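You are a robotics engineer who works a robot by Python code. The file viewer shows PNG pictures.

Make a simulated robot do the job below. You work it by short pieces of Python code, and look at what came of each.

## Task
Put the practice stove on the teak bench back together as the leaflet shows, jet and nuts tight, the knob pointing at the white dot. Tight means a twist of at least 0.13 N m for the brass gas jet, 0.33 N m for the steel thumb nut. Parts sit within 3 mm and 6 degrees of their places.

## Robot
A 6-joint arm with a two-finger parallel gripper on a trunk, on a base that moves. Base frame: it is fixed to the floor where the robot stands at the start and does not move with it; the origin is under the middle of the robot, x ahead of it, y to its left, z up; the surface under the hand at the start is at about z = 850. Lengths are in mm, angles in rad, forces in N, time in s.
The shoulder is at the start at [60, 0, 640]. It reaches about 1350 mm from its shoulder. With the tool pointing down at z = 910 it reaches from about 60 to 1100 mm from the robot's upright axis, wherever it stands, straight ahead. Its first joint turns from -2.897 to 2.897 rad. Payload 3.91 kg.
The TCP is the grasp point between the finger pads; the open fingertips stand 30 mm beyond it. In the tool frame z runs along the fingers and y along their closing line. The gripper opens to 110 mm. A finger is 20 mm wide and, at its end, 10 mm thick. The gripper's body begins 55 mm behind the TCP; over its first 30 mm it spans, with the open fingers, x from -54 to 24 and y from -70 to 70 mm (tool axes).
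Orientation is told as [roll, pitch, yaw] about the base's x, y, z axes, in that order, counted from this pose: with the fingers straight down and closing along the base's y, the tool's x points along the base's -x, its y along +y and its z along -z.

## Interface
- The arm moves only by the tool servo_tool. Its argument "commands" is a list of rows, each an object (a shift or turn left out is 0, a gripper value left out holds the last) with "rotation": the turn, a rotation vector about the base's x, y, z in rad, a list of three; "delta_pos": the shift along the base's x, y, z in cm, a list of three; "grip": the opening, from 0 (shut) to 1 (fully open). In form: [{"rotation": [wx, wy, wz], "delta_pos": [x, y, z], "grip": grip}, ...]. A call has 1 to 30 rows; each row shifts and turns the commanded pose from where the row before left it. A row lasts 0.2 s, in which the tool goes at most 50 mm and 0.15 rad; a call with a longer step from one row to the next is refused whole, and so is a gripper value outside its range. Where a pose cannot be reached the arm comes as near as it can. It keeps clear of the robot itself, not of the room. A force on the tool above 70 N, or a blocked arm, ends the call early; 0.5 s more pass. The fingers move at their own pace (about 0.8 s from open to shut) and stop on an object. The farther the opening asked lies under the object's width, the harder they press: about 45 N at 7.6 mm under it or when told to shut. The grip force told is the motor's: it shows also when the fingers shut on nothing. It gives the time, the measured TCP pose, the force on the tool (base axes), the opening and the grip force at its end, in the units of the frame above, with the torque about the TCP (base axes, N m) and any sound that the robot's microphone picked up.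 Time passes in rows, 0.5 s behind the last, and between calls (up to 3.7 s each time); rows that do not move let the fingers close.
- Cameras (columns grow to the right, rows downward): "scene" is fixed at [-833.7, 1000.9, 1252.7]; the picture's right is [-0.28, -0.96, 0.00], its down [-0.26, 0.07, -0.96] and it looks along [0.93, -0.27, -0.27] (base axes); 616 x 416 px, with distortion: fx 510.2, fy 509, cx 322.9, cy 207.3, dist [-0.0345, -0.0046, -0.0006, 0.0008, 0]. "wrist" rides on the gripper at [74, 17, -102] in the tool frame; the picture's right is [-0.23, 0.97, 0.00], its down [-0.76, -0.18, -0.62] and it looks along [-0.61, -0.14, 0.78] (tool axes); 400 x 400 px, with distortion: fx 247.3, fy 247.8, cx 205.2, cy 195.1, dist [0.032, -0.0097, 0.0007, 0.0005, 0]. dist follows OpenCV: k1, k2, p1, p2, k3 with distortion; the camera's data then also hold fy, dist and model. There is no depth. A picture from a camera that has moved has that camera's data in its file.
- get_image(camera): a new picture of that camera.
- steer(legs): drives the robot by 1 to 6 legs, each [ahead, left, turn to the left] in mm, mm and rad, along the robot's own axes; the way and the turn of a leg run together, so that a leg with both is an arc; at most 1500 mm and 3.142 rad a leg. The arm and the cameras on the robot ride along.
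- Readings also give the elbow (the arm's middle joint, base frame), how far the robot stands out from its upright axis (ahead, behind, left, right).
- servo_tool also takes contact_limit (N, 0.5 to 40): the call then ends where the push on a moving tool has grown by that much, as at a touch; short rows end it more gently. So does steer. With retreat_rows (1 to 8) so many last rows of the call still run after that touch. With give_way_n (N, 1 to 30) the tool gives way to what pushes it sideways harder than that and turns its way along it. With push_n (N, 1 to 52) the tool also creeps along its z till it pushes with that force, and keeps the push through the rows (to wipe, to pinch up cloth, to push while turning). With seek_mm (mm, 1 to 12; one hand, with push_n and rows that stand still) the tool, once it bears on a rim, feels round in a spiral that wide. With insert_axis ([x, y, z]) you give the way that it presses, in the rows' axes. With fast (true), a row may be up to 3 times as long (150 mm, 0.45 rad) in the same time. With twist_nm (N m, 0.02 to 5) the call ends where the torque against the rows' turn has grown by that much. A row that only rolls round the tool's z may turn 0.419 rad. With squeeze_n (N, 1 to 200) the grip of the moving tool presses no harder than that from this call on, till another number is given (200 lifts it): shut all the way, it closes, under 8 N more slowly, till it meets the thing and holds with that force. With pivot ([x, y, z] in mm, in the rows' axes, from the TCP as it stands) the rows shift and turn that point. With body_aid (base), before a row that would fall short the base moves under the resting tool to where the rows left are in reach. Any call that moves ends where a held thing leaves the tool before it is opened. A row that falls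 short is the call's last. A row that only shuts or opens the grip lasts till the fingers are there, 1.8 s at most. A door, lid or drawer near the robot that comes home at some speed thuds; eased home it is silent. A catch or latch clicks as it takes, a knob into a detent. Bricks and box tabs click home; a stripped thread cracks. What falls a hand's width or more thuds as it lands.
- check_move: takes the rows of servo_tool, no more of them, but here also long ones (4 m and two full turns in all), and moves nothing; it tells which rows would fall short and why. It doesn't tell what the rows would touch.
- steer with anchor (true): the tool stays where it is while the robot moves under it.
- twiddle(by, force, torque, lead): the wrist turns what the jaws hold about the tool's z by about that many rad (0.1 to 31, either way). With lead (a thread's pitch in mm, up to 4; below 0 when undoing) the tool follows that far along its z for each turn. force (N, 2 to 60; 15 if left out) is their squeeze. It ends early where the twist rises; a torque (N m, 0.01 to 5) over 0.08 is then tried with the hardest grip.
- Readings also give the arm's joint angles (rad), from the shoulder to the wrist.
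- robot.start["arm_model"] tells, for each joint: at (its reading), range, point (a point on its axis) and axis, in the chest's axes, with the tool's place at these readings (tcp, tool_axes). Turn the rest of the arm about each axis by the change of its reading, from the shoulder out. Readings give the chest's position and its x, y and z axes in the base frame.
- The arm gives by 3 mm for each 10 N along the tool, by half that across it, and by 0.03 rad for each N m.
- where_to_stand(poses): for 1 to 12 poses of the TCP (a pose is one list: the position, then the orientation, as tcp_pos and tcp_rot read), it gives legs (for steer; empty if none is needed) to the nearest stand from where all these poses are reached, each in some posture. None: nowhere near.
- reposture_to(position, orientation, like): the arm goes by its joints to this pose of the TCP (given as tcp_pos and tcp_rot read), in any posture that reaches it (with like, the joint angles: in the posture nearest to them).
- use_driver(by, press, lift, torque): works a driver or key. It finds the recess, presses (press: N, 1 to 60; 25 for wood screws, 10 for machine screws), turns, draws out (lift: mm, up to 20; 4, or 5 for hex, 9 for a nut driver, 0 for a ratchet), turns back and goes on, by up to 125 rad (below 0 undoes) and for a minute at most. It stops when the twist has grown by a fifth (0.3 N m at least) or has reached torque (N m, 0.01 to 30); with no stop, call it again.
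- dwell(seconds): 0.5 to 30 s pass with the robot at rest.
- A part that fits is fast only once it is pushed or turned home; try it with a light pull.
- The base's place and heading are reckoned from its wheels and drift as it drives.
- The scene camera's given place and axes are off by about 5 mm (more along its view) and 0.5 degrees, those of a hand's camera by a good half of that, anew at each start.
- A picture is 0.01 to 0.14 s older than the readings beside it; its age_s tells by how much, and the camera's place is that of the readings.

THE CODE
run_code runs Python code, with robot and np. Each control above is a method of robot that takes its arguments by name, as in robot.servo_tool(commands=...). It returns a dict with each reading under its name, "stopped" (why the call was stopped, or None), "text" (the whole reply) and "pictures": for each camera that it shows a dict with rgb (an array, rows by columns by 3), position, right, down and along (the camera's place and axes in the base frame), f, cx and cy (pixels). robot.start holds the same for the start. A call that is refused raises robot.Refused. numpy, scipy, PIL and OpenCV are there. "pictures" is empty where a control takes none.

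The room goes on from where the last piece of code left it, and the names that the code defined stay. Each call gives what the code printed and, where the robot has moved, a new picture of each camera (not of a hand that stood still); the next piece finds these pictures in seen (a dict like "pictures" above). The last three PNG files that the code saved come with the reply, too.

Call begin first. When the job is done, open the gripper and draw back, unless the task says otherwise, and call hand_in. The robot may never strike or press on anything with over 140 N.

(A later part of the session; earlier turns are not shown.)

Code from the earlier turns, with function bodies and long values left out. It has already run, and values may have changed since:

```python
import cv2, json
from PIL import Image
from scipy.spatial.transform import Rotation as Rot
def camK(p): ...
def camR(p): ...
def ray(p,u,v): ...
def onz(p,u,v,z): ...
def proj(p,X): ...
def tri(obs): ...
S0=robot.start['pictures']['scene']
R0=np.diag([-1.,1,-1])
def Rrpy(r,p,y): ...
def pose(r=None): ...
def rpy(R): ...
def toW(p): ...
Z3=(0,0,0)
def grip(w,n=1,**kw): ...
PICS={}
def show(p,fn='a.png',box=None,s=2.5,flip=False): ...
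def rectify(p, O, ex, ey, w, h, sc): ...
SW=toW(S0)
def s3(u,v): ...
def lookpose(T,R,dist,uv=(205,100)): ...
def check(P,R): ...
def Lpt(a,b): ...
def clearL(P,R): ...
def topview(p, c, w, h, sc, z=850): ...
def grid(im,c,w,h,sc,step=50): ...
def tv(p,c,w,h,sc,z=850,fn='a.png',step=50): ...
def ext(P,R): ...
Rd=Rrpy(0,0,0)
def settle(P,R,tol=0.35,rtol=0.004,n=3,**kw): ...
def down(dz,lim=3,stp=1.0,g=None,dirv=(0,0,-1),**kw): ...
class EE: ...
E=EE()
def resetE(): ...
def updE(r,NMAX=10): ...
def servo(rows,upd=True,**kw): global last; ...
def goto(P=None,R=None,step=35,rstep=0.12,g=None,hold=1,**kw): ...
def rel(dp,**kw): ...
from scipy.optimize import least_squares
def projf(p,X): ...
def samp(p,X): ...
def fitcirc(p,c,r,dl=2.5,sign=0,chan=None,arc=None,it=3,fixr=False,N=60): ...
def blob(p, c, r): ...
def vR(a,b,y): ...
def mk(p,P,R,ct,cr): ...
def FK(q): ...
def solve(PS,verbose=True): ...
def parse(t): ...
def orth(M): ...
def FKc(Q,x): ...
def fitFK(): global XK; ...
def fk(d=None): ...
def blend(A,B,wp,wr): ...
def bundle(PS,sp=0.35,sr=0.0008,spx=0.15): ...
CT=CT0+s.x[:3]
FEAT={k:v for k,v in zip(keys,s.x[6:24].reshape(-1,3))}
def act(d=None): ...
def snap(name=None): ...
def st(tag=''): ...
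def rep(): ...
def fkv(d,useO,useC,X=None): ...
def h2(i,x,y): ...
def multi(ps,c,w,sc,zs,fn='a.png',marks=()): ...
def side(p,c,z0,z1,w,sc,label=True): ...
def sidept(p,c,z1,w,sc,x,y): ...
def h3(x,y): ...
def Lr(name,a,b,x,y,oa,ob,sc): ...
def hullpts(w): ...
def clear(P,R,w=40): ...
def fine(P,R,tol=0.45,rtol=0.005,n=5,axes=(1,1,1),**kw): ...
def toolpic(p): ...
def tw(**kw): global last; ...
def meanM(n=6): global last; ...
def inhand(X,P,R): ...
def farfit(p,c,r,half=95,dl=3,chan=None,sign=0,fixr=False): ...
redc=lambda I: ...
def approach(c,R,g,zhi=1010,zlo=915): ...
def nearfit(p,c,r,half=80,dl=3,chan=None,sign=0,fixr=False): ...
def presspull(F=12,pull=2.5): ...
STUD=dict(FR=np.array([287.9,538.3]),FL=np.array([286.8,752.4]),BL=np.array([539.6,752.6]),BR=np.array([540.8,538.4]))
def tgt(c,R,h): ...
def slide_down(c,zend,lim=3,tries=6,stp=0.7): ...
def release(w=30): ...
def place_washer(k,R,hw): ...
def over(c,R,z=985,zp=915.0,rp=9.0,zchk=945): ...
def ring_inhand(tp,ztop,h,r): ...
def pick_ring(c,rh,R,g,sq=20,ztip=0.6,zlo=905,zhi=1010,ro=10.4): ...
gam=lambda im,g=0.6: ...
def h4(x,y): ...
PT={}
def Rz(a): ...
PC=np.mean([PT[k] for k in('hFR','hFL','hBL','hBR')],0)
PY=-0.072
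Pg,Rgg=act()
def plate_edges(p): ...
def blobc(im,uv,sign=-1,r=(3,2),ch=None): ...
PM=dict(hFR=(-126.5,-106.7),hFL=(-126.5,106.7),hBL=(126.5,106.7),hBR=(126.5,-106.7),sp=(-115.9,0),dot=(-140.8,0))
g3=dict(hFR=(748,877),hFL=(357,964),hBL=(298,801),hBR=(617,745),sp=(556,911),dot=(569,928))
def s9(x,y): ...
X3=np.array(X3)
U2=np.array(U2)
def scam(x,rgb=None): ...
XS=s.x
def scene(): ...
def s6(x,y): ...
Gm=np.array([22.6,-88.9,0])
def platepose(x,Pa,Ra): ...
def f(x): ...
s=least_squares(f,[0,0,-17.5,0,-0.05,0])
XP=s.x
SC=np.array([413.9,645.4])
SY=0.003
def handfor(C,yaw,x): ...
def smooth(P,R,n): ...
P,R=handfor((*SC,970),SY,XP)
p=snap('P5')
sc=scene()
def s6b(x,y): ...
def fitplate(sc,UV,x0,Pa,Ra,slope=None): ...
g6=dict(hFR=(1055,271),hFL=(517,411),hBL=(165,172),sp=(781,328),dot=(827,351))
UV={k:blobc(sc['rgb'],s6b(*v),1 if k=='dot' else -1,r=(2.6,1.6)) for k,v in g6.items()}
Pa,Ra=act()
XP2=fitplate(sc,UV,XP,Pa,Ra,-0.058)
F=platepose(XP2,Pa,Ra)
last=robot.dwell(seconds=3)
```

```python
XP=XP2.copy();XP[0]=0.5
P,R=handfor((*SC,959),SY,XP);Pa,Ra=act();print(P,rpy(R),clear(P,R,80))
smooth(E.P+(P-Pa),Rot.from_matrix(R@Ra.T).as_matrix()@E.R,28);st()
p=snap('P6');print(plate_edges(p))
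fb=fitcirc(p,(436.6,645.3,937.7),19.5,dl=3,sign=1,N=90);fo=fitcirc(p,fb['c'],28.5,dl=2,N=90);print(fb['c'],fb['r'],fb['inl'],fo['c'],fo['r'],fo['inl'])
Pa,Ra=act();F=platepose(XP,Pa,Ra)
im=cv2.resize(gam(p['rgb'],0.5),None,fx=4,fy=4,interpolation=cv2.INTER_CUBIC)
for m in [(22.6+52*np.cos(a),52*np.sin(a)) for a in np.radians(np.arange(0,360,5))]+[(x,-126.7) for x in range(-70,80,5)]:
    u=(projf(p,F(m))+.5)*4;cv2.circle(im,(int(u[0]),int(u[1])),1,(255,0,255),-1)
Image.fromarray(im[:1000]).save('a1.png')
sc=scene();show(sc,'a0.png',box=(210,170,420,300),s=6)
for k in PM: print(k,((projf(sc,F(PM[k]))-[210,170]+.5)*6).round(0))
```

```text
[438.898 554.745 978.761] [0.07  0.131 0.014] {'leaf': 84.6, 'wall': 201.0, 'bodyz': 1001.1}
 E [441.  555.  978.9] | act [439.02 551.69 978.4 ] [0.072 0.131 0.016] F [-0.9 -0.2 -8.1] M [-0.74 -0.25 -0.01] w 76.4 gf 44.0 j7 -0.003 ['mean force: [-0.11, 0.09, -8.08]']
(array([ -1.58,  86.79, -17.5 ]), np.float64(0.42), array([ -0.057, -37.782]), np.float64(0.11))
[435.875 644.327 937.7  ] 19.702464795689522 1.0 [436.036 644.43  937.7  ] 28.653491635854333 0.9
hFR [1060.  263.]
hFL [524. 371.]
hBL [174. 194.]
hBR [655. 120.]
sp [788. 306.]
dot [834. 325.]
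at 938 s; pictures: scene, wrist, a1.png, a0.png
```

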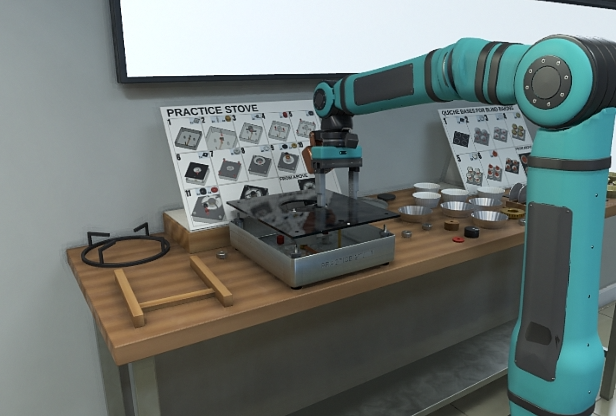

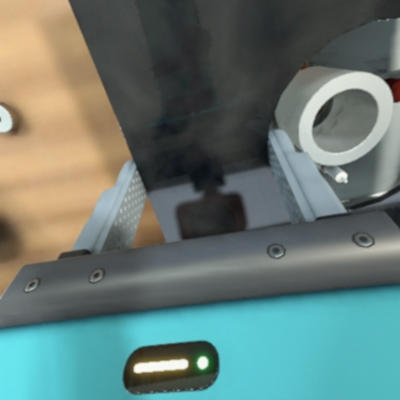

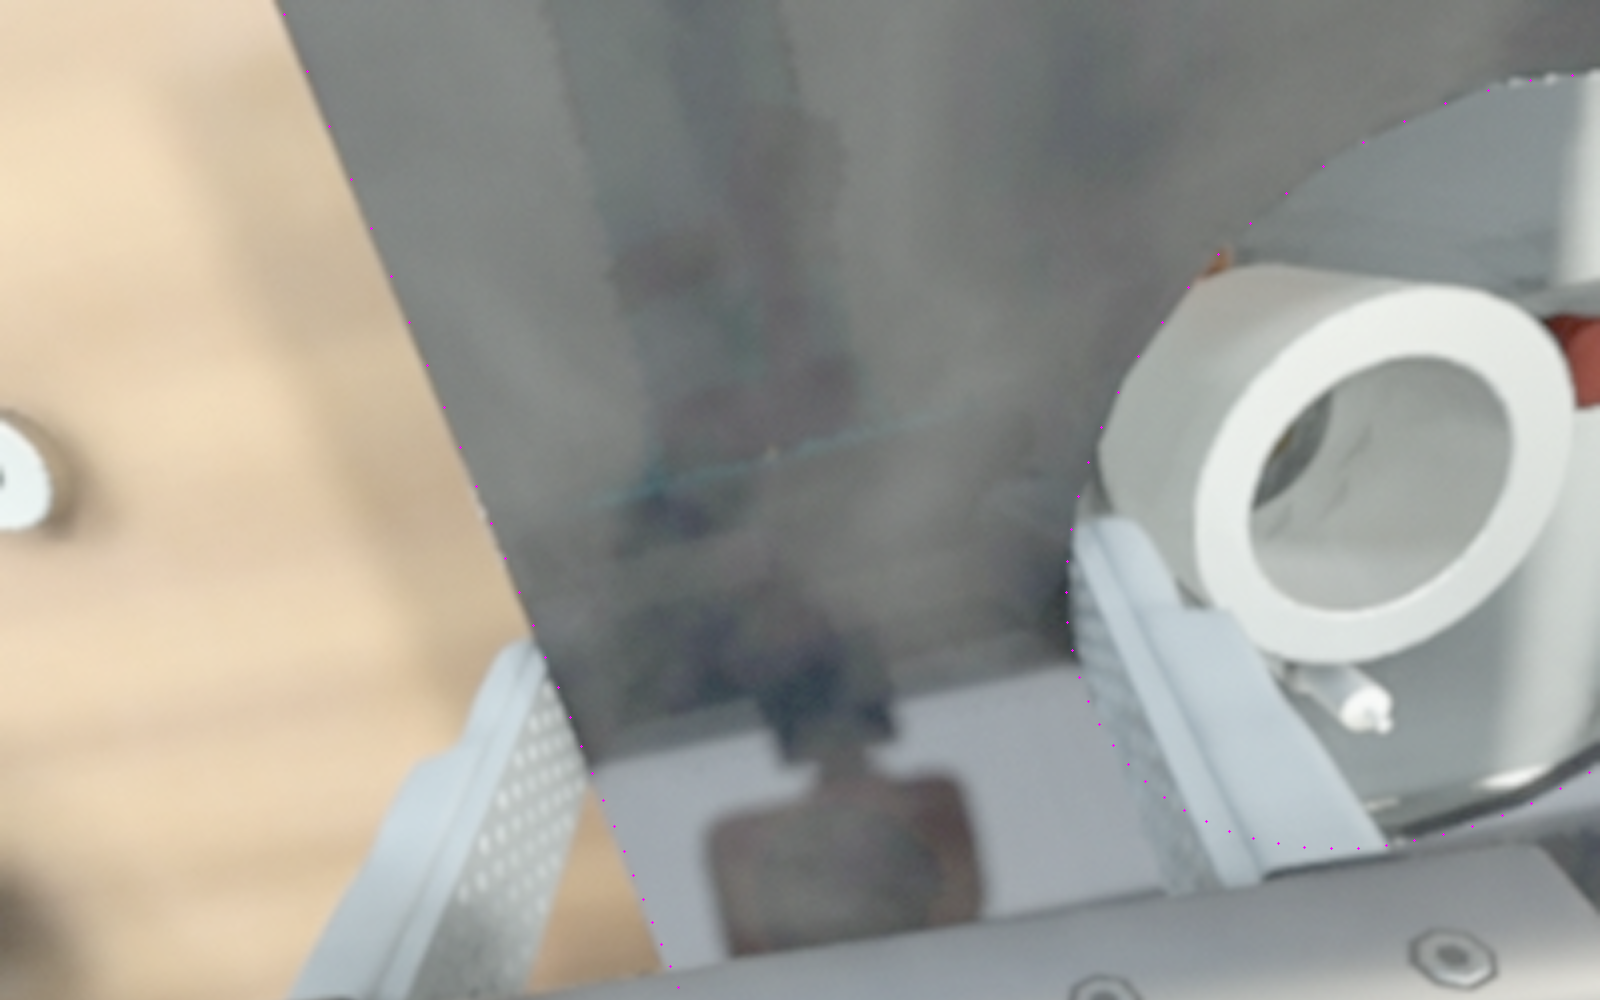

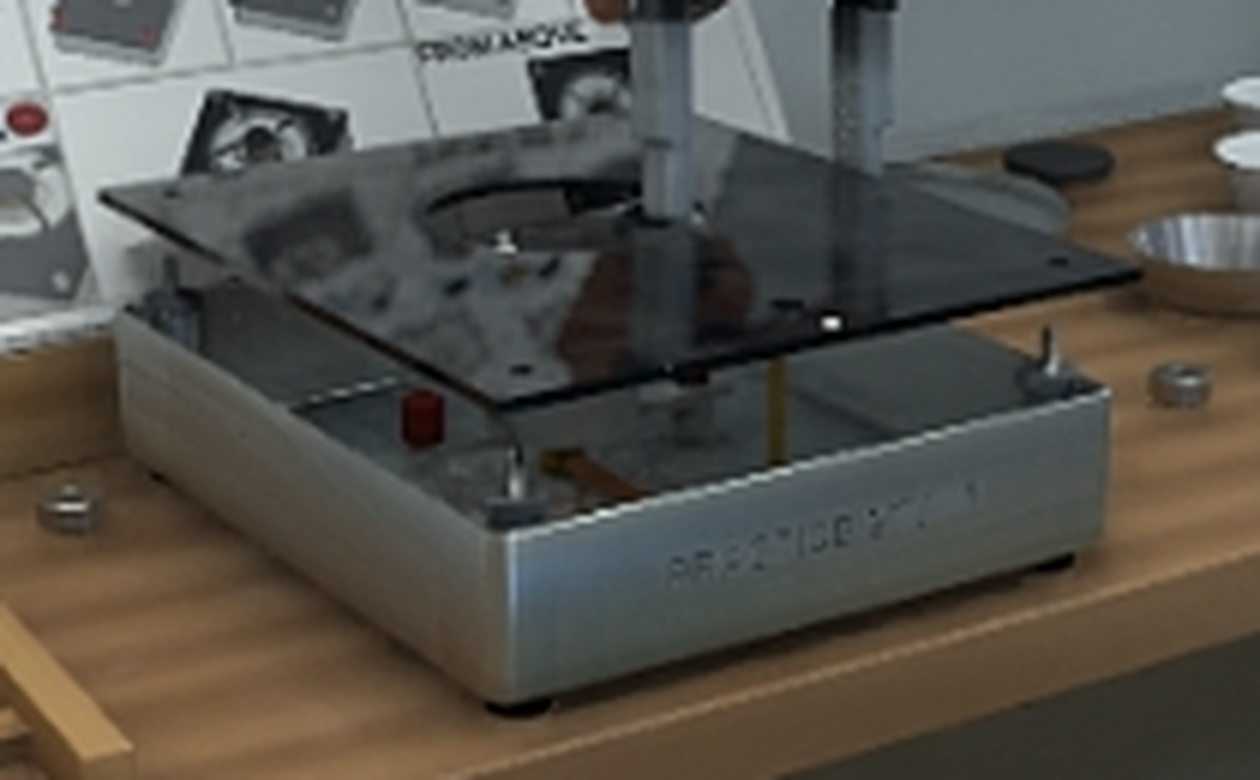

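```python
BURN=np.array([436.5,645.3,937.7])
def platecheck(p,sc=None):
    global XP
    fb=fitcirc(p,BURN,19.6,dl=3,sign=1,N=90);corr=BURN-fb['c'];Pa,Ra=p['tcp'];Pa=Pa+corr
    if sc is not None:
        F=platepose(XP,Pa,Ra);UV={k:blobc(sc['rgb'],projf(sc,F(PM[k])),1 if k=='dot' else -1,r=(2.4,1.3)) for k in('hFR','hFL','hBL','dot')}
        XP=fitplate(sc,UV,XP,Pa,Ra,plate_edges(p)[2][0])
    F=platepose(XP,Pa,Ra)
    errs=[]
    for k in STUD: X=F(PM['h'+k]);errs.append(X[:2]-ST2[k]);print(k,(X[:2]-ST2[k]).round(1),X[2].round(1),end=' | ')
    print('corr',corr.round(2),fb['inl']);return Pa,Ra,np.mean(errs,0)
ST2={k:SC+(Rz(SY)@[*PM['h'+k],0])[:2] for k in STUD}
Pa,Ra,e=platecheck(p,sc)
XP[0]=0.5*(XP[0]+0.5)
P,R=handfor((*SC,949),SY,XP);print(P-Pa,Rot.from_matrix(R@Ra.T).as_rotvec())
smooth(E.P+(P-Pa),Rot.from_matrix(R@Ra.T).as_matrix()@E.R,12);st()
p=snap('P7');sc=scene();Pa,Ra,e=platecheck(p,sc);show(sc,'a0.png',box=(210,170,420,300),s=6)
```

```text
x [  0.239   0.157 -19.721  -0.068  -0.131  -0.004] [-0.12 -0.11  0.12 -0.05 -0.    0.01  0.14  0.07] [ 0.3  0.4 -0.6 -0.6 -0.3]
FR [ 0.6 -2.9] 958.8 | FL [-0.2 -2.9] 959.5 | BL [-0.2 -2. ] 959.5 | BR [ 0.6 -2. ] 958.8 | corr [0.63 0.98 0.  ] 1.0
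[-0.658  2.415 -9.856] [-0.003  0.    -0.003]
 E [440.2 557.4 969. ] | act [439.13 555.91 969.37] [0.067 0.134 0.015] F [ 0.6 -0.4 -7.9] M [-0.73 -0.24  0.  ] w 76.4 gf 44.0 j7 0.005 ['mean force: [-0.17, 0.12, -7.93]']
x [  0.482   0.228 -19.938  -0.066  -0.132  -0.005] [-0.01 -0.26 -0.   -0.14  0.09 -0.03  0.2   0.3 ] [ 0.6  0.6 -0.8 -0.6 -0.2]
FR [0.8 1. ] 950.0 | FL [0.3 1. ] 949.9 | BL [0.3 1.6] 949.3 | BR [0.7 1.6] 949.4 | corr [0.54 0.5  0.  ] 1.0
at 941 s; pictures: scene, wrist, a0.png
```

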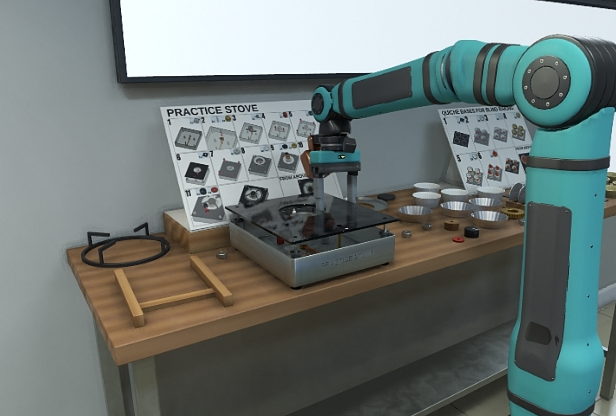

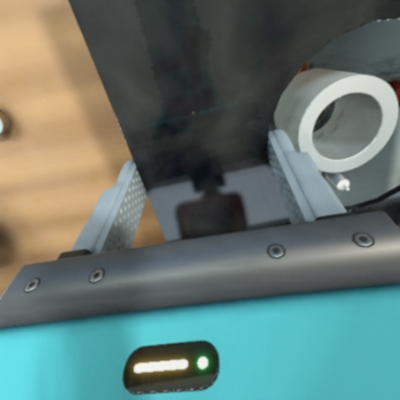

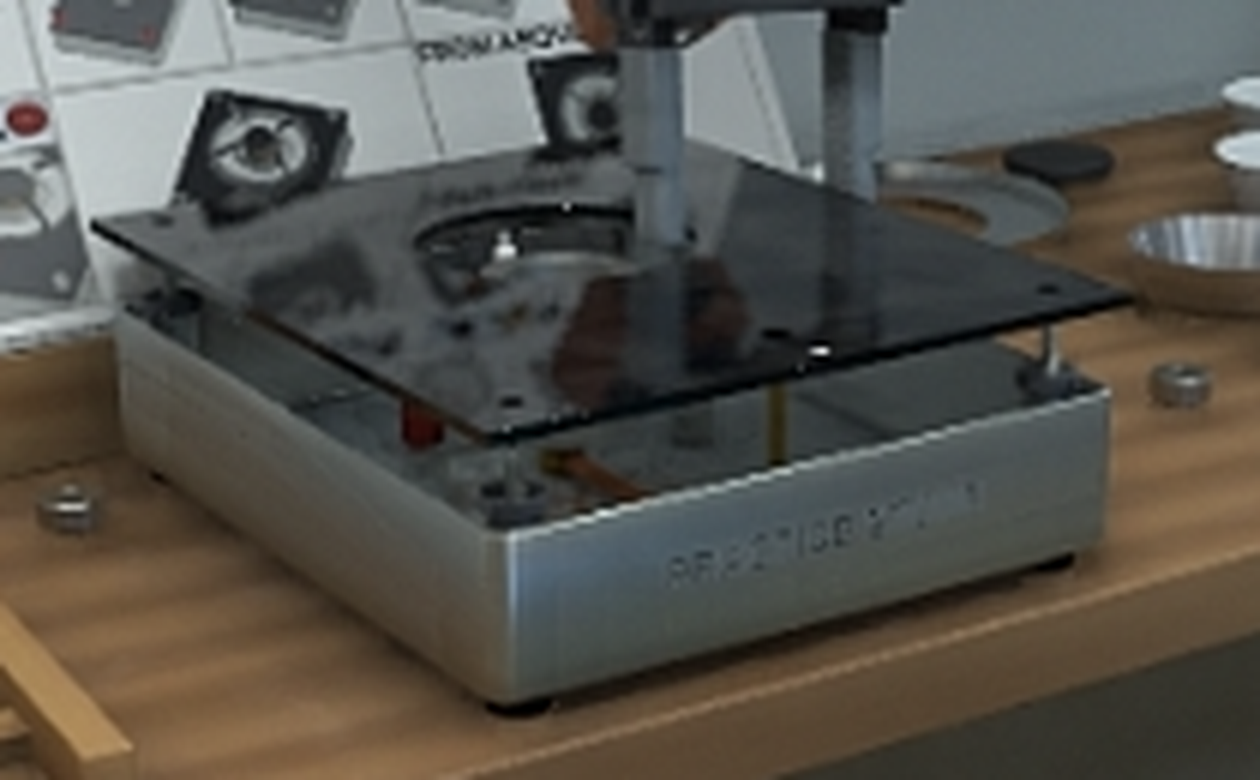

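```python
servo([((-0.4/8,-0.9/8,-6/8),(0,0,-0.002/8),None)]*8+[(Z3,Z3,None)]*2,contact_limit=2.5,upd=False);st()
p=snap('P8');sc=scene();Pa,Ra,e=platecheck(p,sc);show(sc,'a0.png',box=(210,170,420,300),s=6)
```

```text
E [439.8 556.5 963. ] | act [438.67 554.5  963.29] [0.067 0.135 0.014] F [ 1.  -1.1 -7.8] M [-0.72 -0.2   0.04] w 76.4 gf 44.2 j7 0.003 ['mean force: [-0.23, 0.17, -7.76]']
x [  0.252   0.156 -19.576  -0.067  -0.132  -0.004] [-0.06 -0.03  0.1   0.02  0.06 -0.02  0.06 -0.04] [ 0.3  0.4 -0.5 -0.5 -0.2]
FR [-0.2 -0.2] 944.4 | FL [-0.8 -0.2] 944.2 | BL [-0.8  0.5] 943.4 | BR [-0.2  0.5] 943.6 | corr [0.26 0.84 0.  ] 0.9888888888888889
at 943 s; pictures: scene, wrist, a0.png
```

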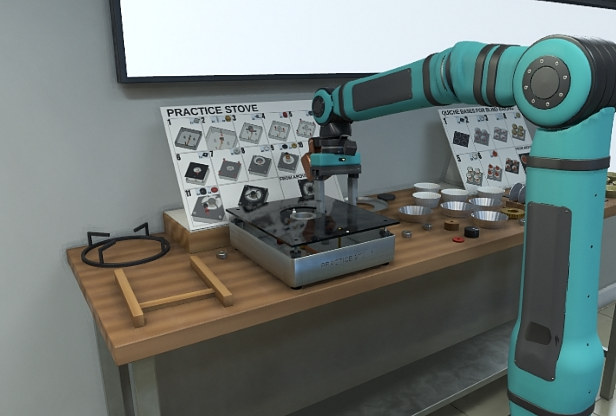

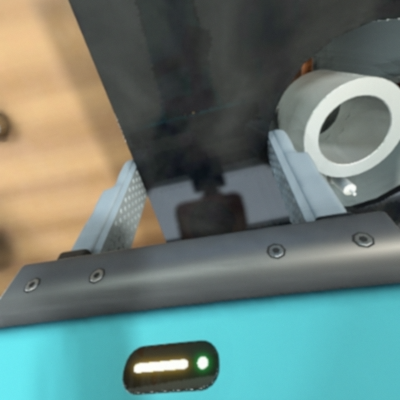

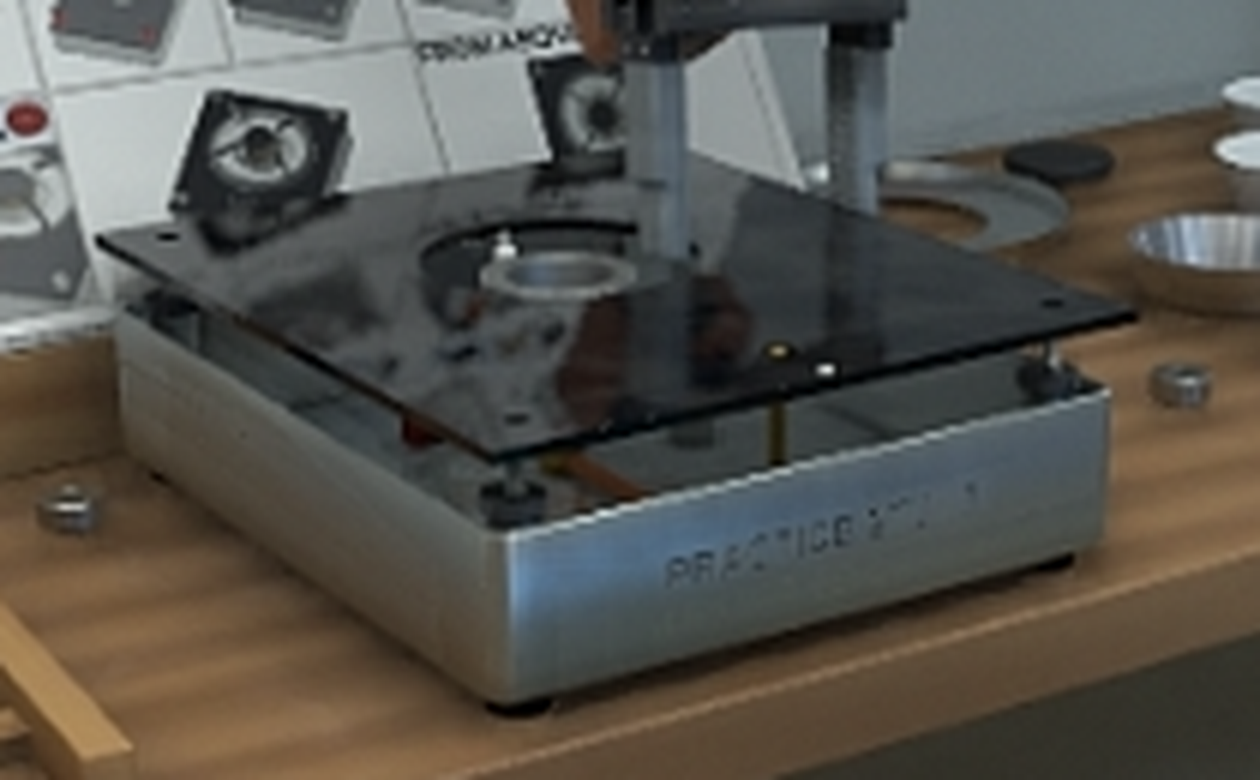

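```python
servo([((0.3/14,0,-9/14),Z3,None)]*14+[(Z3,Z3,None)]*2,contact_limit=3,upd=False);st()
p=snap('P9');sc=scene();print(plate_edges(p));show(sc,'a0.png',box=(210,170,420,300),s=6)
```

```text
E [440.1 556.5 954. ] | act [438.31 554.2  956.08] [0.067 0.132 0.013] F [ 1.8 -0.1 -8.2] M [-0.72 -0.21 -0.22] w 76.4 gf 43.9 j7 0.003 ['mean force: [0.74, 0.31, -7.89]']
(array([  0.26,  88.94, -17.5 ]), np.float64(0.35), array([ -0.059, -37.865]), np.float64(0.07))
at 947 s; pictures: scene, wrist, a0.png
```

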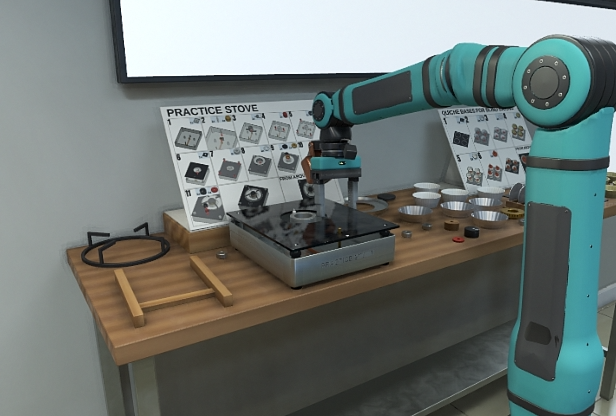

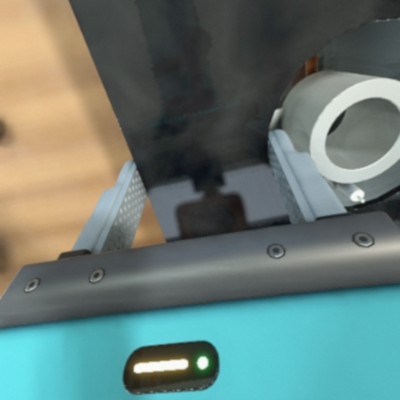

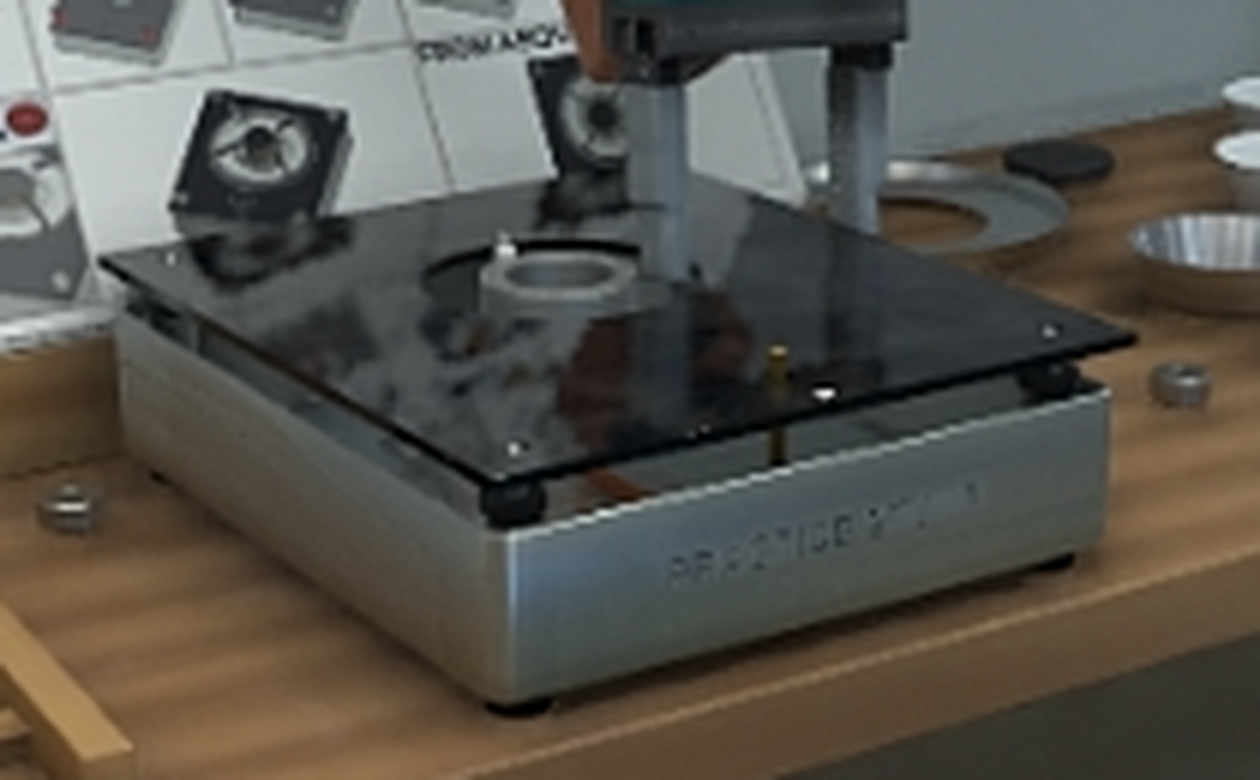

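```python
servo([((0,0,-0.6),Z3,None)]*24+[(Z3,Z3,None)]*2,contact_limit=6,upd=False);st();print(meanM(2))
sc=scene();show(sc,'a0.png',box=(210,170,420,300),s=6)
```

```text
E [440.1 556.5 945.3] | act [438.49 554.34 945.78] [0.069 0.137 0.015] F [ 0.7 -0.4 -5.7] M [-0.83 -0.06  0.1 ] w 76.4 gf 44.6 j7 0.0 ["stopped in row 22: the force on the tool changed by as much as was asked; the commanded pose now lies on the row's line, as far along as the tool got"]
(array([-0. , -0.3, -5.5]), array([-0.717, -0.171,  0.03 ]))
at 953 s; pictures: scene, wrist, a0.png
```

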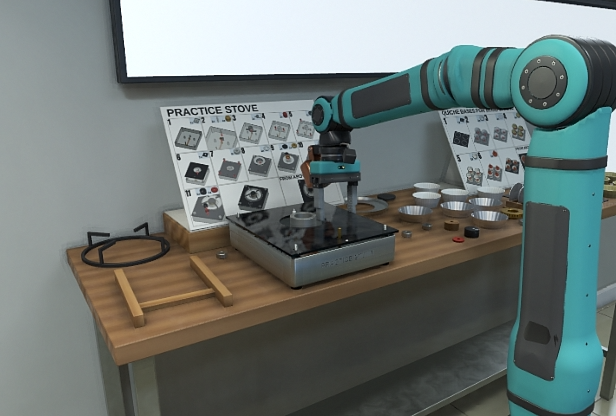

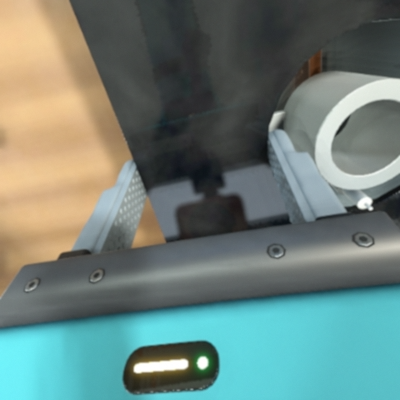

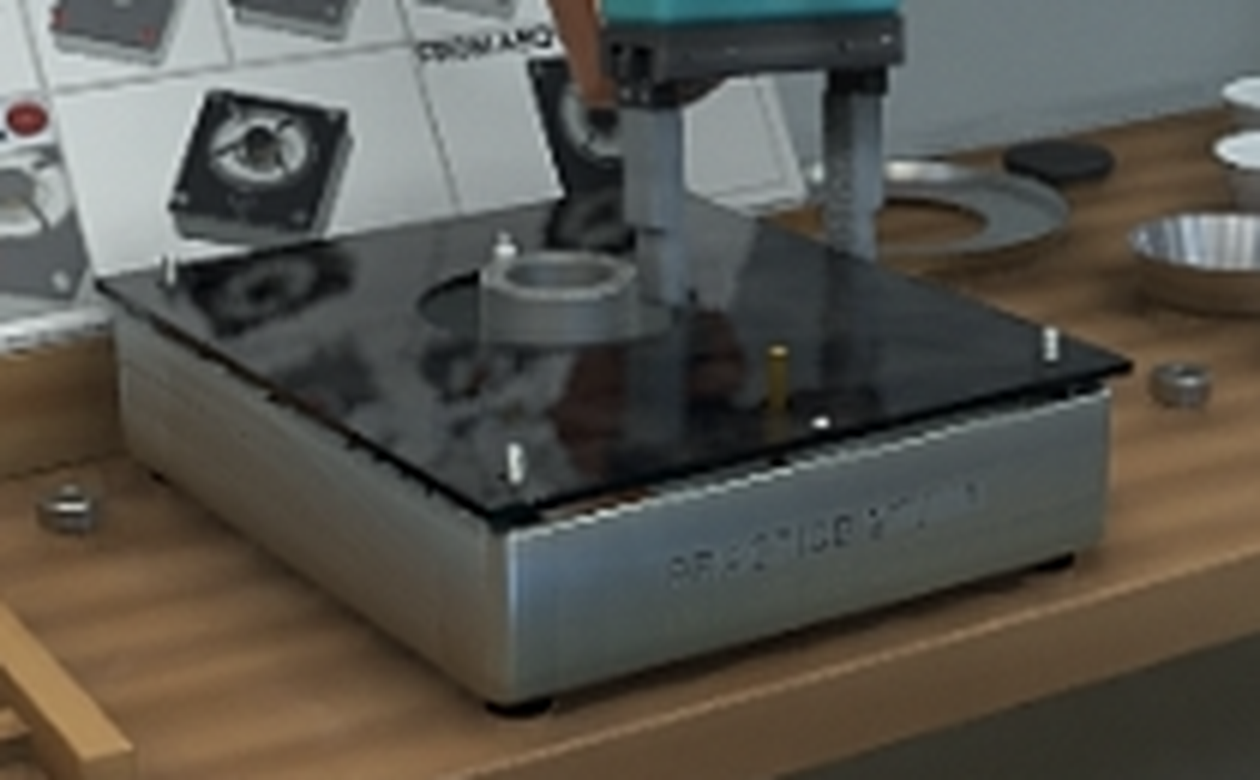

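```python
grip(0,n=4,squeeze_n=12);st();grip(82,n=2);st();E.load=0
servo([((0.13*3,-0.07*3,3),Z3,None)]*12+[(Z3,Z3,None)],contact_limit=4,upd=False);st()
resetE();rel((0,0,40));goto((400,645,1110),Rrpy(0,0,0.22),g=110,hold=2)
p=snap('P10');tv(dict(p,rgb=gam(p['rgb'])),(420,645),320,320,3.5,z=924,step=20)
sc=scene();show(sc,'a0.png',box=(210,170,420,300),s=6)
```

```text
E [440.1 556.5 945.3] | act [439.06 554.78 946.2 ] [0.08  0.137 0.016] F [ 0.4 -0.3 -6.3] M [-0.36 -0.01  0.  ] w 76.9 gf 14.8 j7 -0.005 ['mean force: [0.23, 0.01, -5.46]']
 E [440.1 556.5 945.3] | act [438.56 555.88 945.65] [0.067 0.135 0.014] F [-1.   0.1 -0.2] M [ 0.02 -0.06  0.03] w 81.8 gf 0.0 j7 0.003 ['mean force: [-0.04, -0.3, -1.82]']
 E [444.8 554.  981.3] | act [442.59 551.16 981.93] [0.067 0.135 0.014] F [ 0.3  0.1 -0.2] M [-0.02 -0.02  0.  ] w 81.8 gf 0.1 j7 0.0 []
at 960 s; pictures: scene, wrist, a.png, a0.png
```

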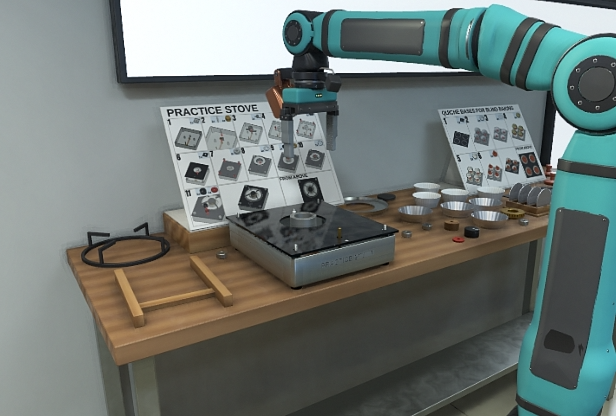

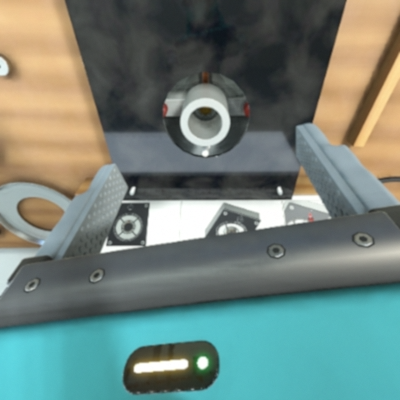

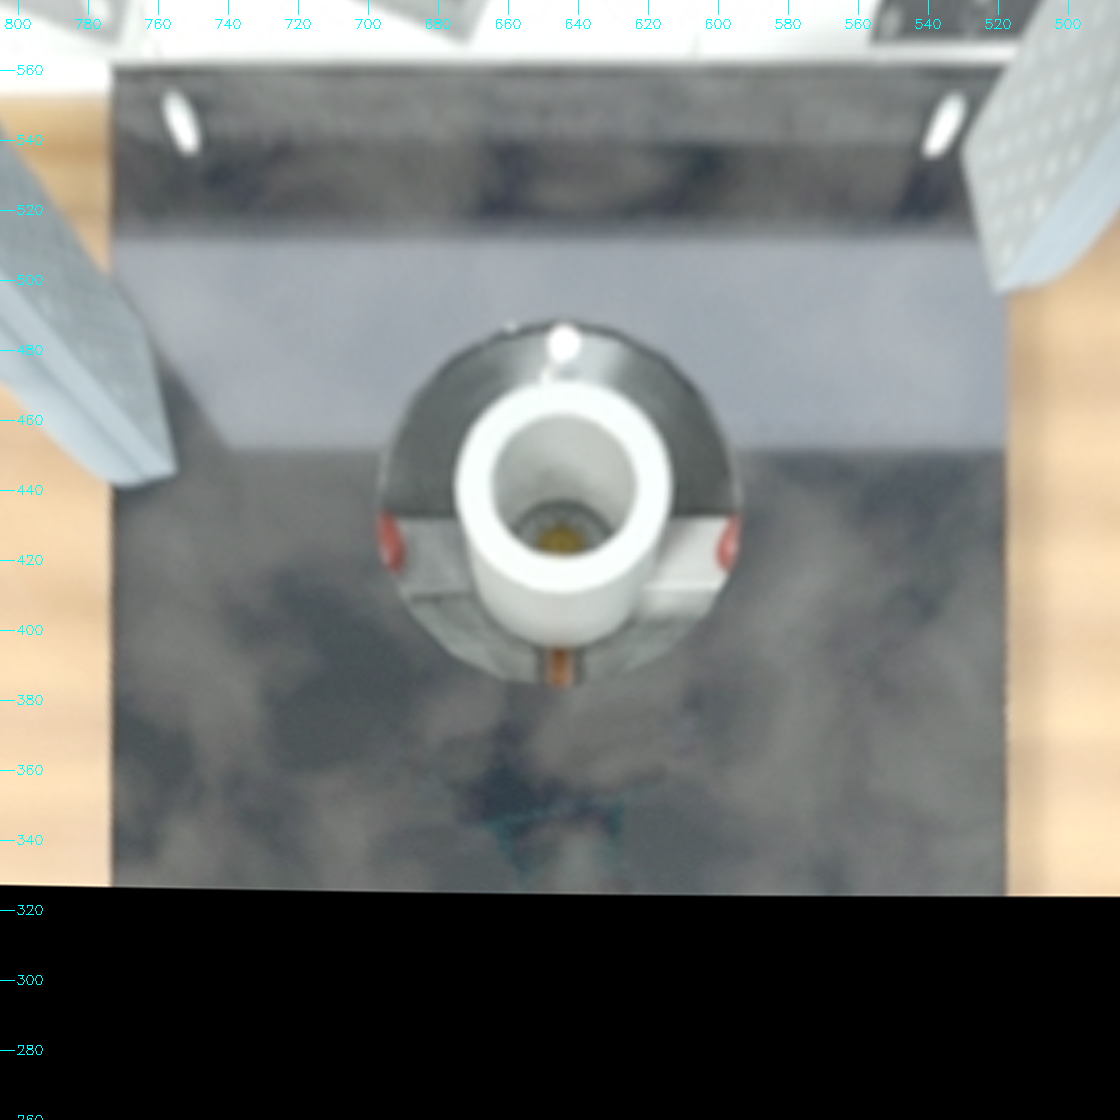

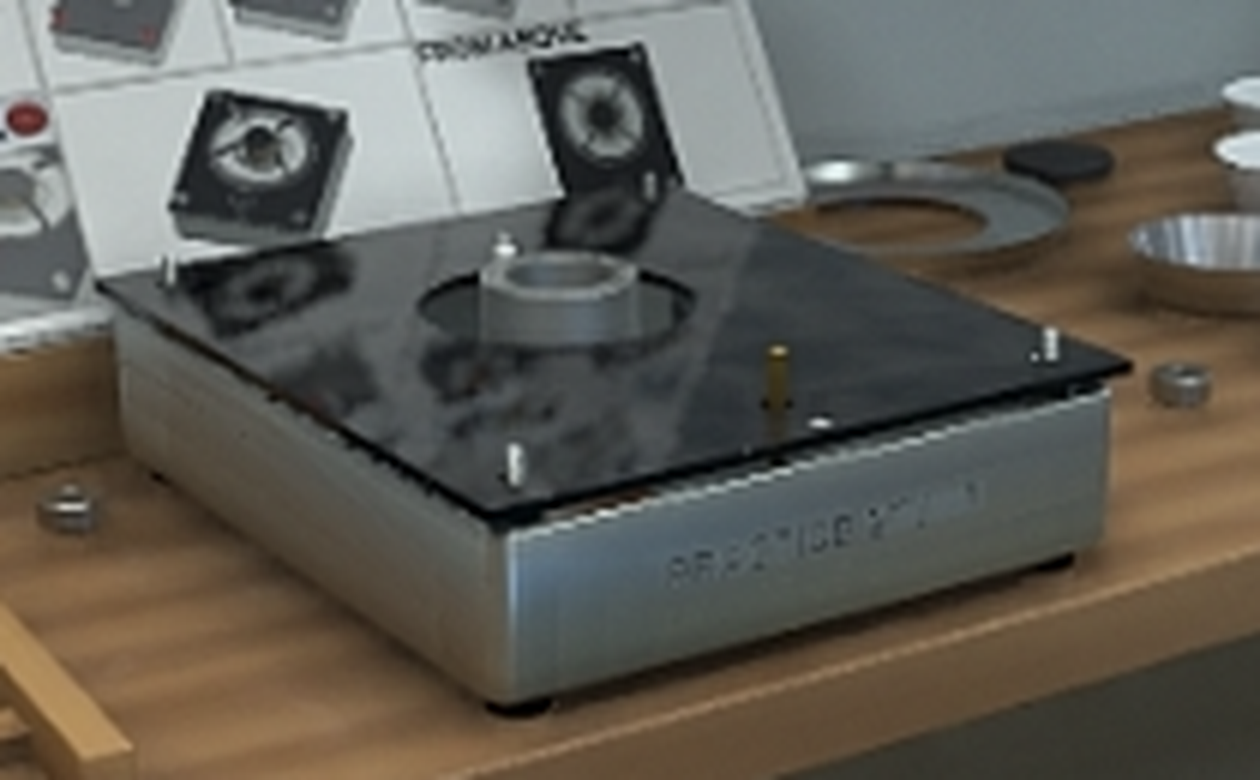

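```python
hn=pick_ring(FEAT['n1'],3.1,Rd,36,sq=30,ztip=2.5,ro=12.4)
def overnut(k,R,z=990):
    c=STUD[k];cl=clear((c[0],c[1],956),R,36);print(cl);assert cl['leaf']>3
    approach(c,R,None,zhi=1020,zlo=z);fine((c[0],c[1],z),R,n=2)
    p=snap('over');Image.fromarray(np.hstack([multi([dict(p,rgb=gam(p['rgb']))],c,30,14,[zz],None,rr) for zz,rr in((924.5,(3,4)),(936.5,(3,)))])).save('a.png')
STUD=dict(FR=np.array([287.9,537.9]),FL=np.array([286.6,752.5]),BL=np.array([540.3,752.3]),BR=np.array([541.2,538.6]))
overnut('FR',Rd)
```

```text
hole [390.49 379.98 861.83] 3.15 0.9
touch E [390.5 380.5 881.2] | act [390.74 379.84 880.64] [-0.001  0.001 -0.001] F [-0.6  0.1  1.3] M [ 0.02 -0.01 -0.03] w 36.4 gf 0.0 j7 -0.291 ["stopped in row 18: the force on the tool changed by as much as was asked; the commanded pose now lies on the row's line, as far along as the tool got"]
grip E [390.5 380.5 883.6] | act [390.16 379.89 882.55] [-0.001  0.003 -0.001] F [ 0.6 -0.7  0.2] M [-0.01 -0.01 -0.02] w 23.3 gf 26.5 j7 -0.291 ['mean force: [0.0, -0.06, -0.16]']
far [  0.13   0.56 -20.07] 0.95 near [  1.93  -0.11 -31.91] 1.0
in hand [  1.091   0.205 -20.073] w 23.3
{'leaf': 220.1, 'wall': 363.1, 'bodyz': 992.0}
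at 982 s; pictures: scene, wrist, h.png, a.png
```

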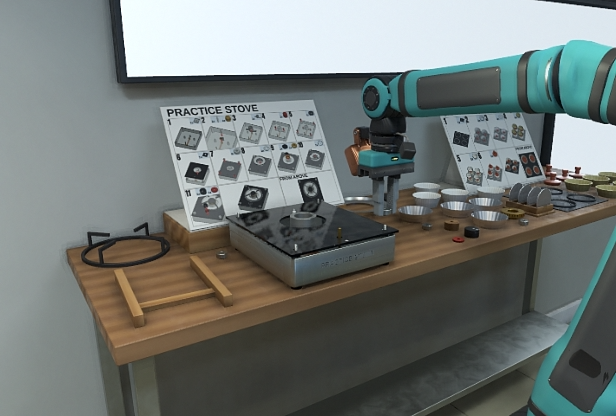

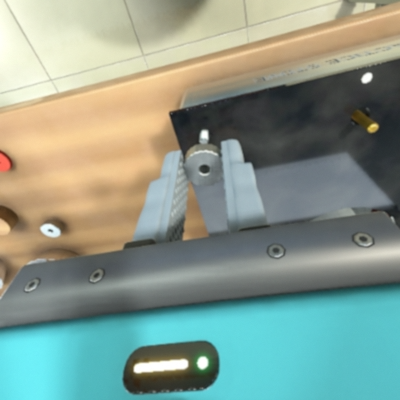

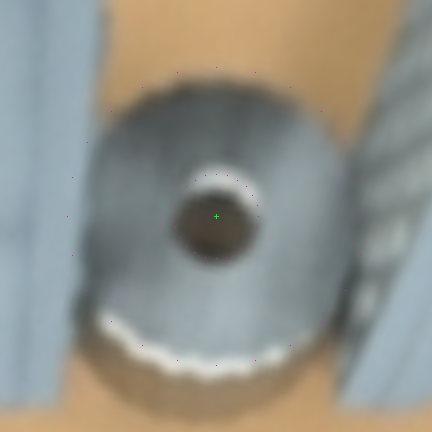

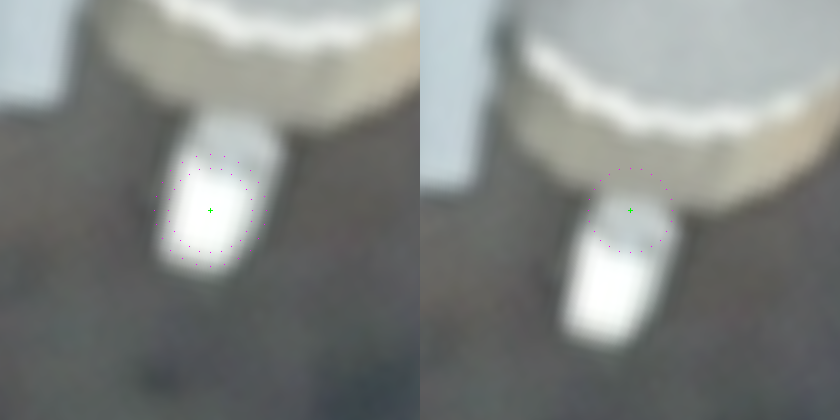

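```python
hn[0]=0.6
c=tgt((287.7,537.9),Rd,hn)
goto((E.P[0],E.P[1],974),None);print(fine((*c,972),Rd,axes=(1,1,0.3)))
down(13,lim=2.5,stp=0.5);st()
servo([(Z3,Z3,None)]*5,push_n=8,seek_mm=2.5);st()
show(snap(),'b.png',box=(150,100,260,210),s=6)
```

```text
[0.36 0.24 0.29]
 E [286.2 537.7 961.3] | act [287.36 537.66 961.43] [ 0.002 -0.001 -0.001] F [1.  1.1 0.4] M [ 0.04 -0.01  0.  ] w 23.2 gf 25.7 j7 0.023 ["stopped in row 24: the force on the tool changed by as much as was asked; the commanded pose now lies on the row's line, as far along as the tool got"]
 E [288.1 538.7 960.8] | act [287.85 538.14 961.56] [-0.008  0.005 -0.052] F [-0.5 -3.5  0.7] M [ 0.08  0.12 -0.25] w 22.8 gf 24.3 j7 0.082 ['mean force: [0.96, 1.89, 7.32]', 'the tool went since the first touch: [0.5, 0.5, -0.4]', 'stopped in row 5: it sank and bears again, or is held from two sides; the commanded pose is now the measured one']
at 993 s; pictures: scene, wrist, b.png
```

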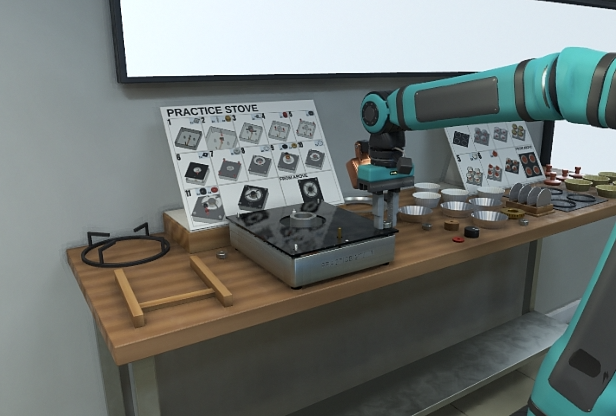

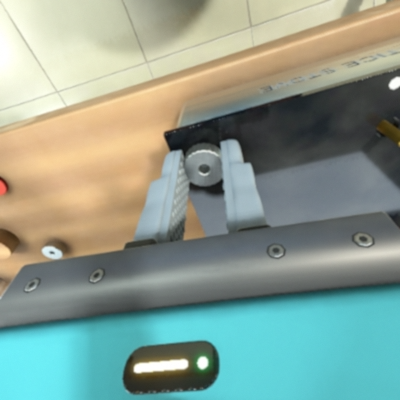

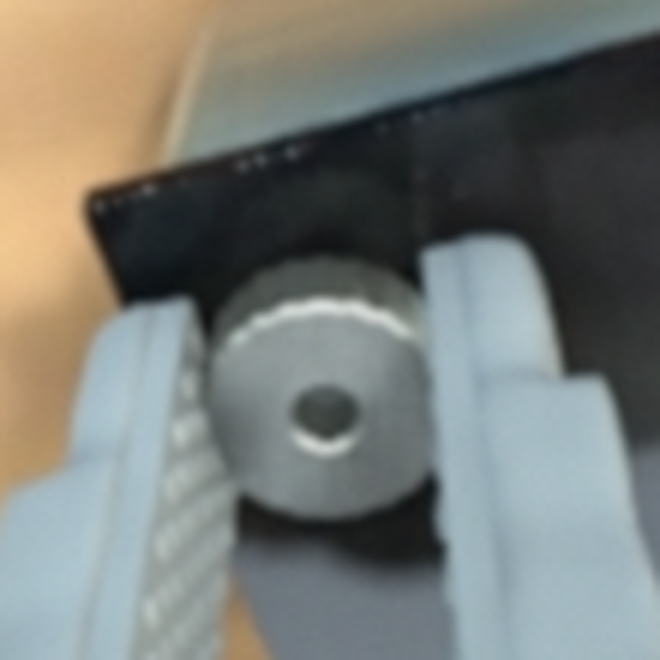

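```python
servo([(Z3,Z3,None)]*3,push_n=4);st()
servo([(Z3,(0,0,-0.125),None)]*12,push_n=4,twist_nm=0.3);st()
grip(33);st();resetE()
goto(None,Rd,rstep=0.14);print(fine((287.9,537.9,act()[0][2]),Rd));pa=snap()
tw(by=31,force=20,torque=0.43,lead=1.0)
pb=snap();Image.fromarray(np.hstack([side(q,STUD['FR'],915,950,40,12) for q in (pa,pb)])).save('a.png')
```

```text
E [287.1 538.7 961.4] | act [287.6  538.35 961.23] [-0.01   0.003 -0.052] F [-2.  -5.   5.4] M [ 0.05  0.16 -0.26] w 22.8 gf 26.6 j7 0.084 ['mean force: [-0.56, -4.6, 3.37]']
 E [287.9 538.1 962.3] | act [288.13 538.33 961.35] [-0.01   0.    -1.537] F [-2.  -2.5  2.2] M [0.02 0.   0.01] w 22.6 gf 26.2 j7 1.562 []
 E [287.9 538.1 962.3] | act [287.52 538.11 959.62] [-0.011  0.    -1.537] F [ 0.1 -0.   0.1] M [ 0.   -0.02  0.  ] w 33.5 gf 0.0 j7 1.56 ['mean force: [-0.39, -0.25, 0.38]']
[ 0.06  0.24 -0.  ]
 E [288.6 537.8 957.6] | act [288.   537.54 956.87] [-0.014  0.004 -2.625] F [ 0.7  0.8 -0.9] M [0.01 0.01 0.02] w 35.7 gf 0.1 j7 2.637 ['mean force: [0.32, 0.2, -0.1]', 'fingers rolled: 18.326', 'strokes: 8']
at 1067 s; pictures: scene, wrist, a.png
```

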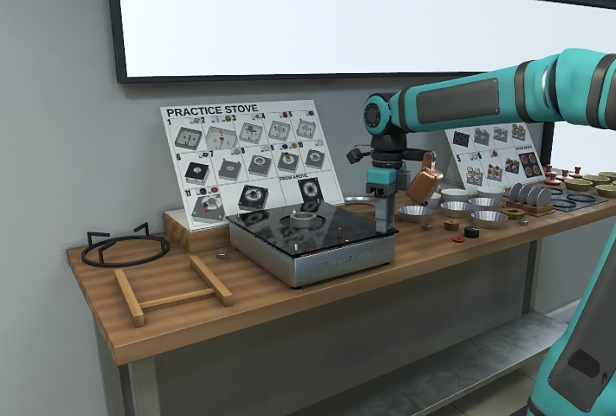

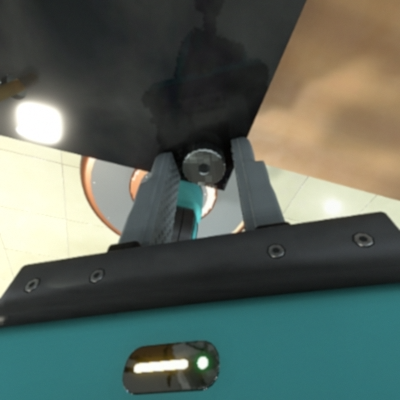

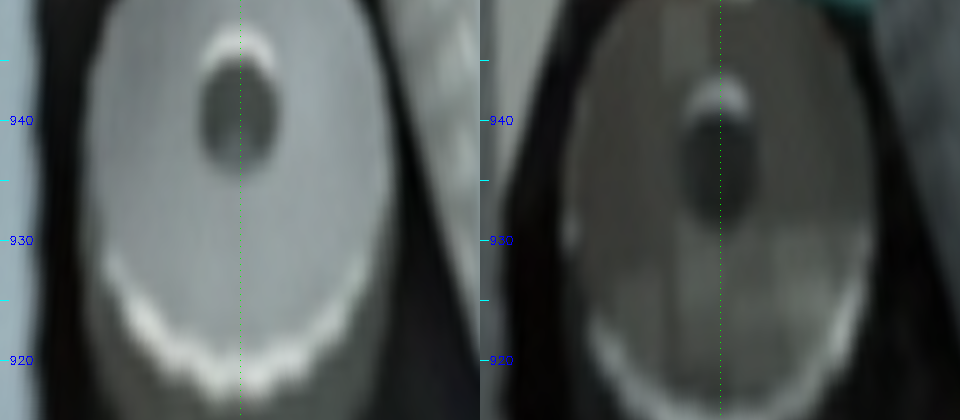

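```python
goto(None,Rd,rstep=0.14);print(fine((287.9,537.9,957),Rd))
tw(by=12,force=20,torque=0.43,lead=1.0)
pb=snap();Image.fromarray(np.hstack([side(q,STUD['FR'],915,950,40,12) for q in (pa,pb)])).save('a.png')
```

```text
[-0.   -0.09  0.33]
 E [288.3 538.6 957.3] | act [288.26 538.2  957.3 ] [-0.002 -0.    -0.602] F [0.6 0.4 0.5] M [-0.02 -0.03  0.02] w 37.0 gf 0.1 j7 0.627 ['mean force: [-0.05, -0.22, 0.16]', 'fingers rolled: 9.809', 'strokes: 6', 'stopped: the twist at the wrist rose to the torque asked for']
at 1123 s; pictures: scene, wrist, a.png
```

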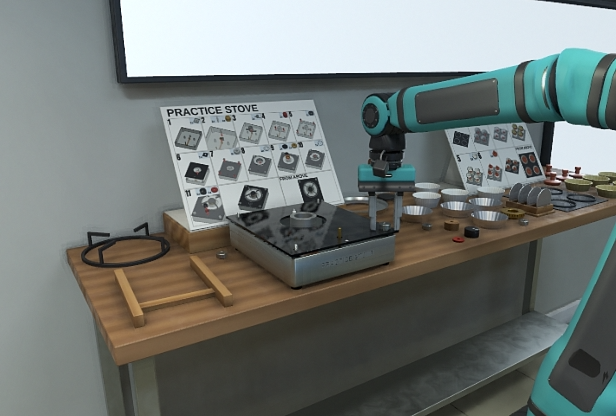

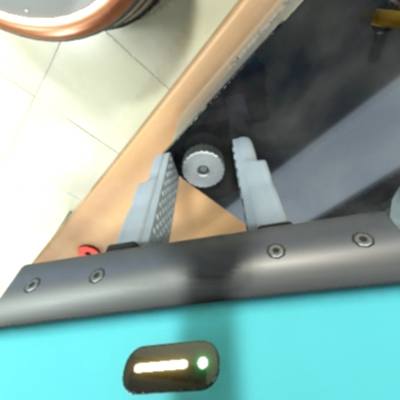

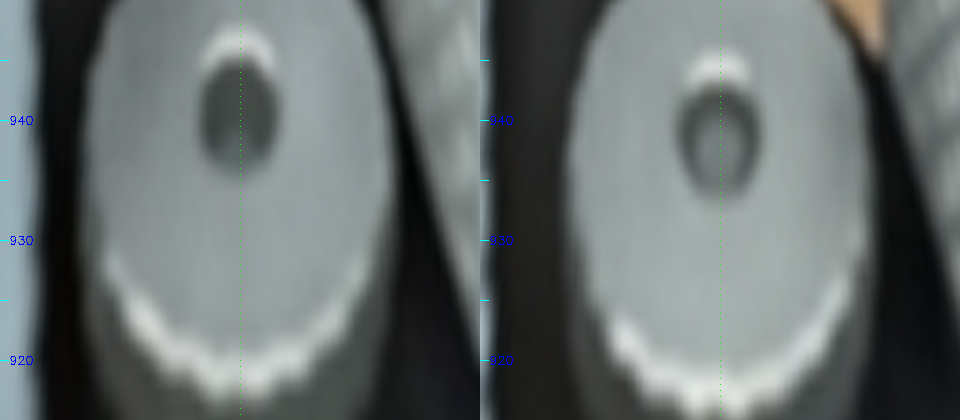

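```python
def lowlook(T,name=None,dist=185,elev=0.06,az=0.0):
    # camera nearly level, looking at T from the front
    R=Rz(az)@Rrpy(0,-0.95,0)@Rot.from_rotvec([0,0,-0.22]).as_matrix()
    C=np.array(T)+Rz(az)@np.array([-dist*np.cos(elev),0,dist*np.sin(elev)]);return C-R@CT,R
rel((0,0,40),step=15);rel((0,0,30),g=100)
P,R=lowlook((287.9,537.9,928));print(P,check(P,R))
goto(P+[0,0,70],R,rstep=0.14);goto(P,R,hold=2);st()
p=snap('N5');Image.fromarray(side(dict(p,rgb=gam(p['rgb'],0.7)),STUD['FR'],900,950,70,16)).save('a.png')
```

```text
[234.141 535.418 942.805] every row is in reach
 E [234.3 535.4 942.4] | act [235.5  535.33 939.63] [-0.3   -0.915  0.374] F [-0.2  0.1  0.6] M [0.02 0.03 0.03] w 99.8 gf 0.0 j7 -0.147 ['mean force: [-0.1, 0.19, -0.97]']
at 1129 s; pictures: scene, wrist, a.png
```

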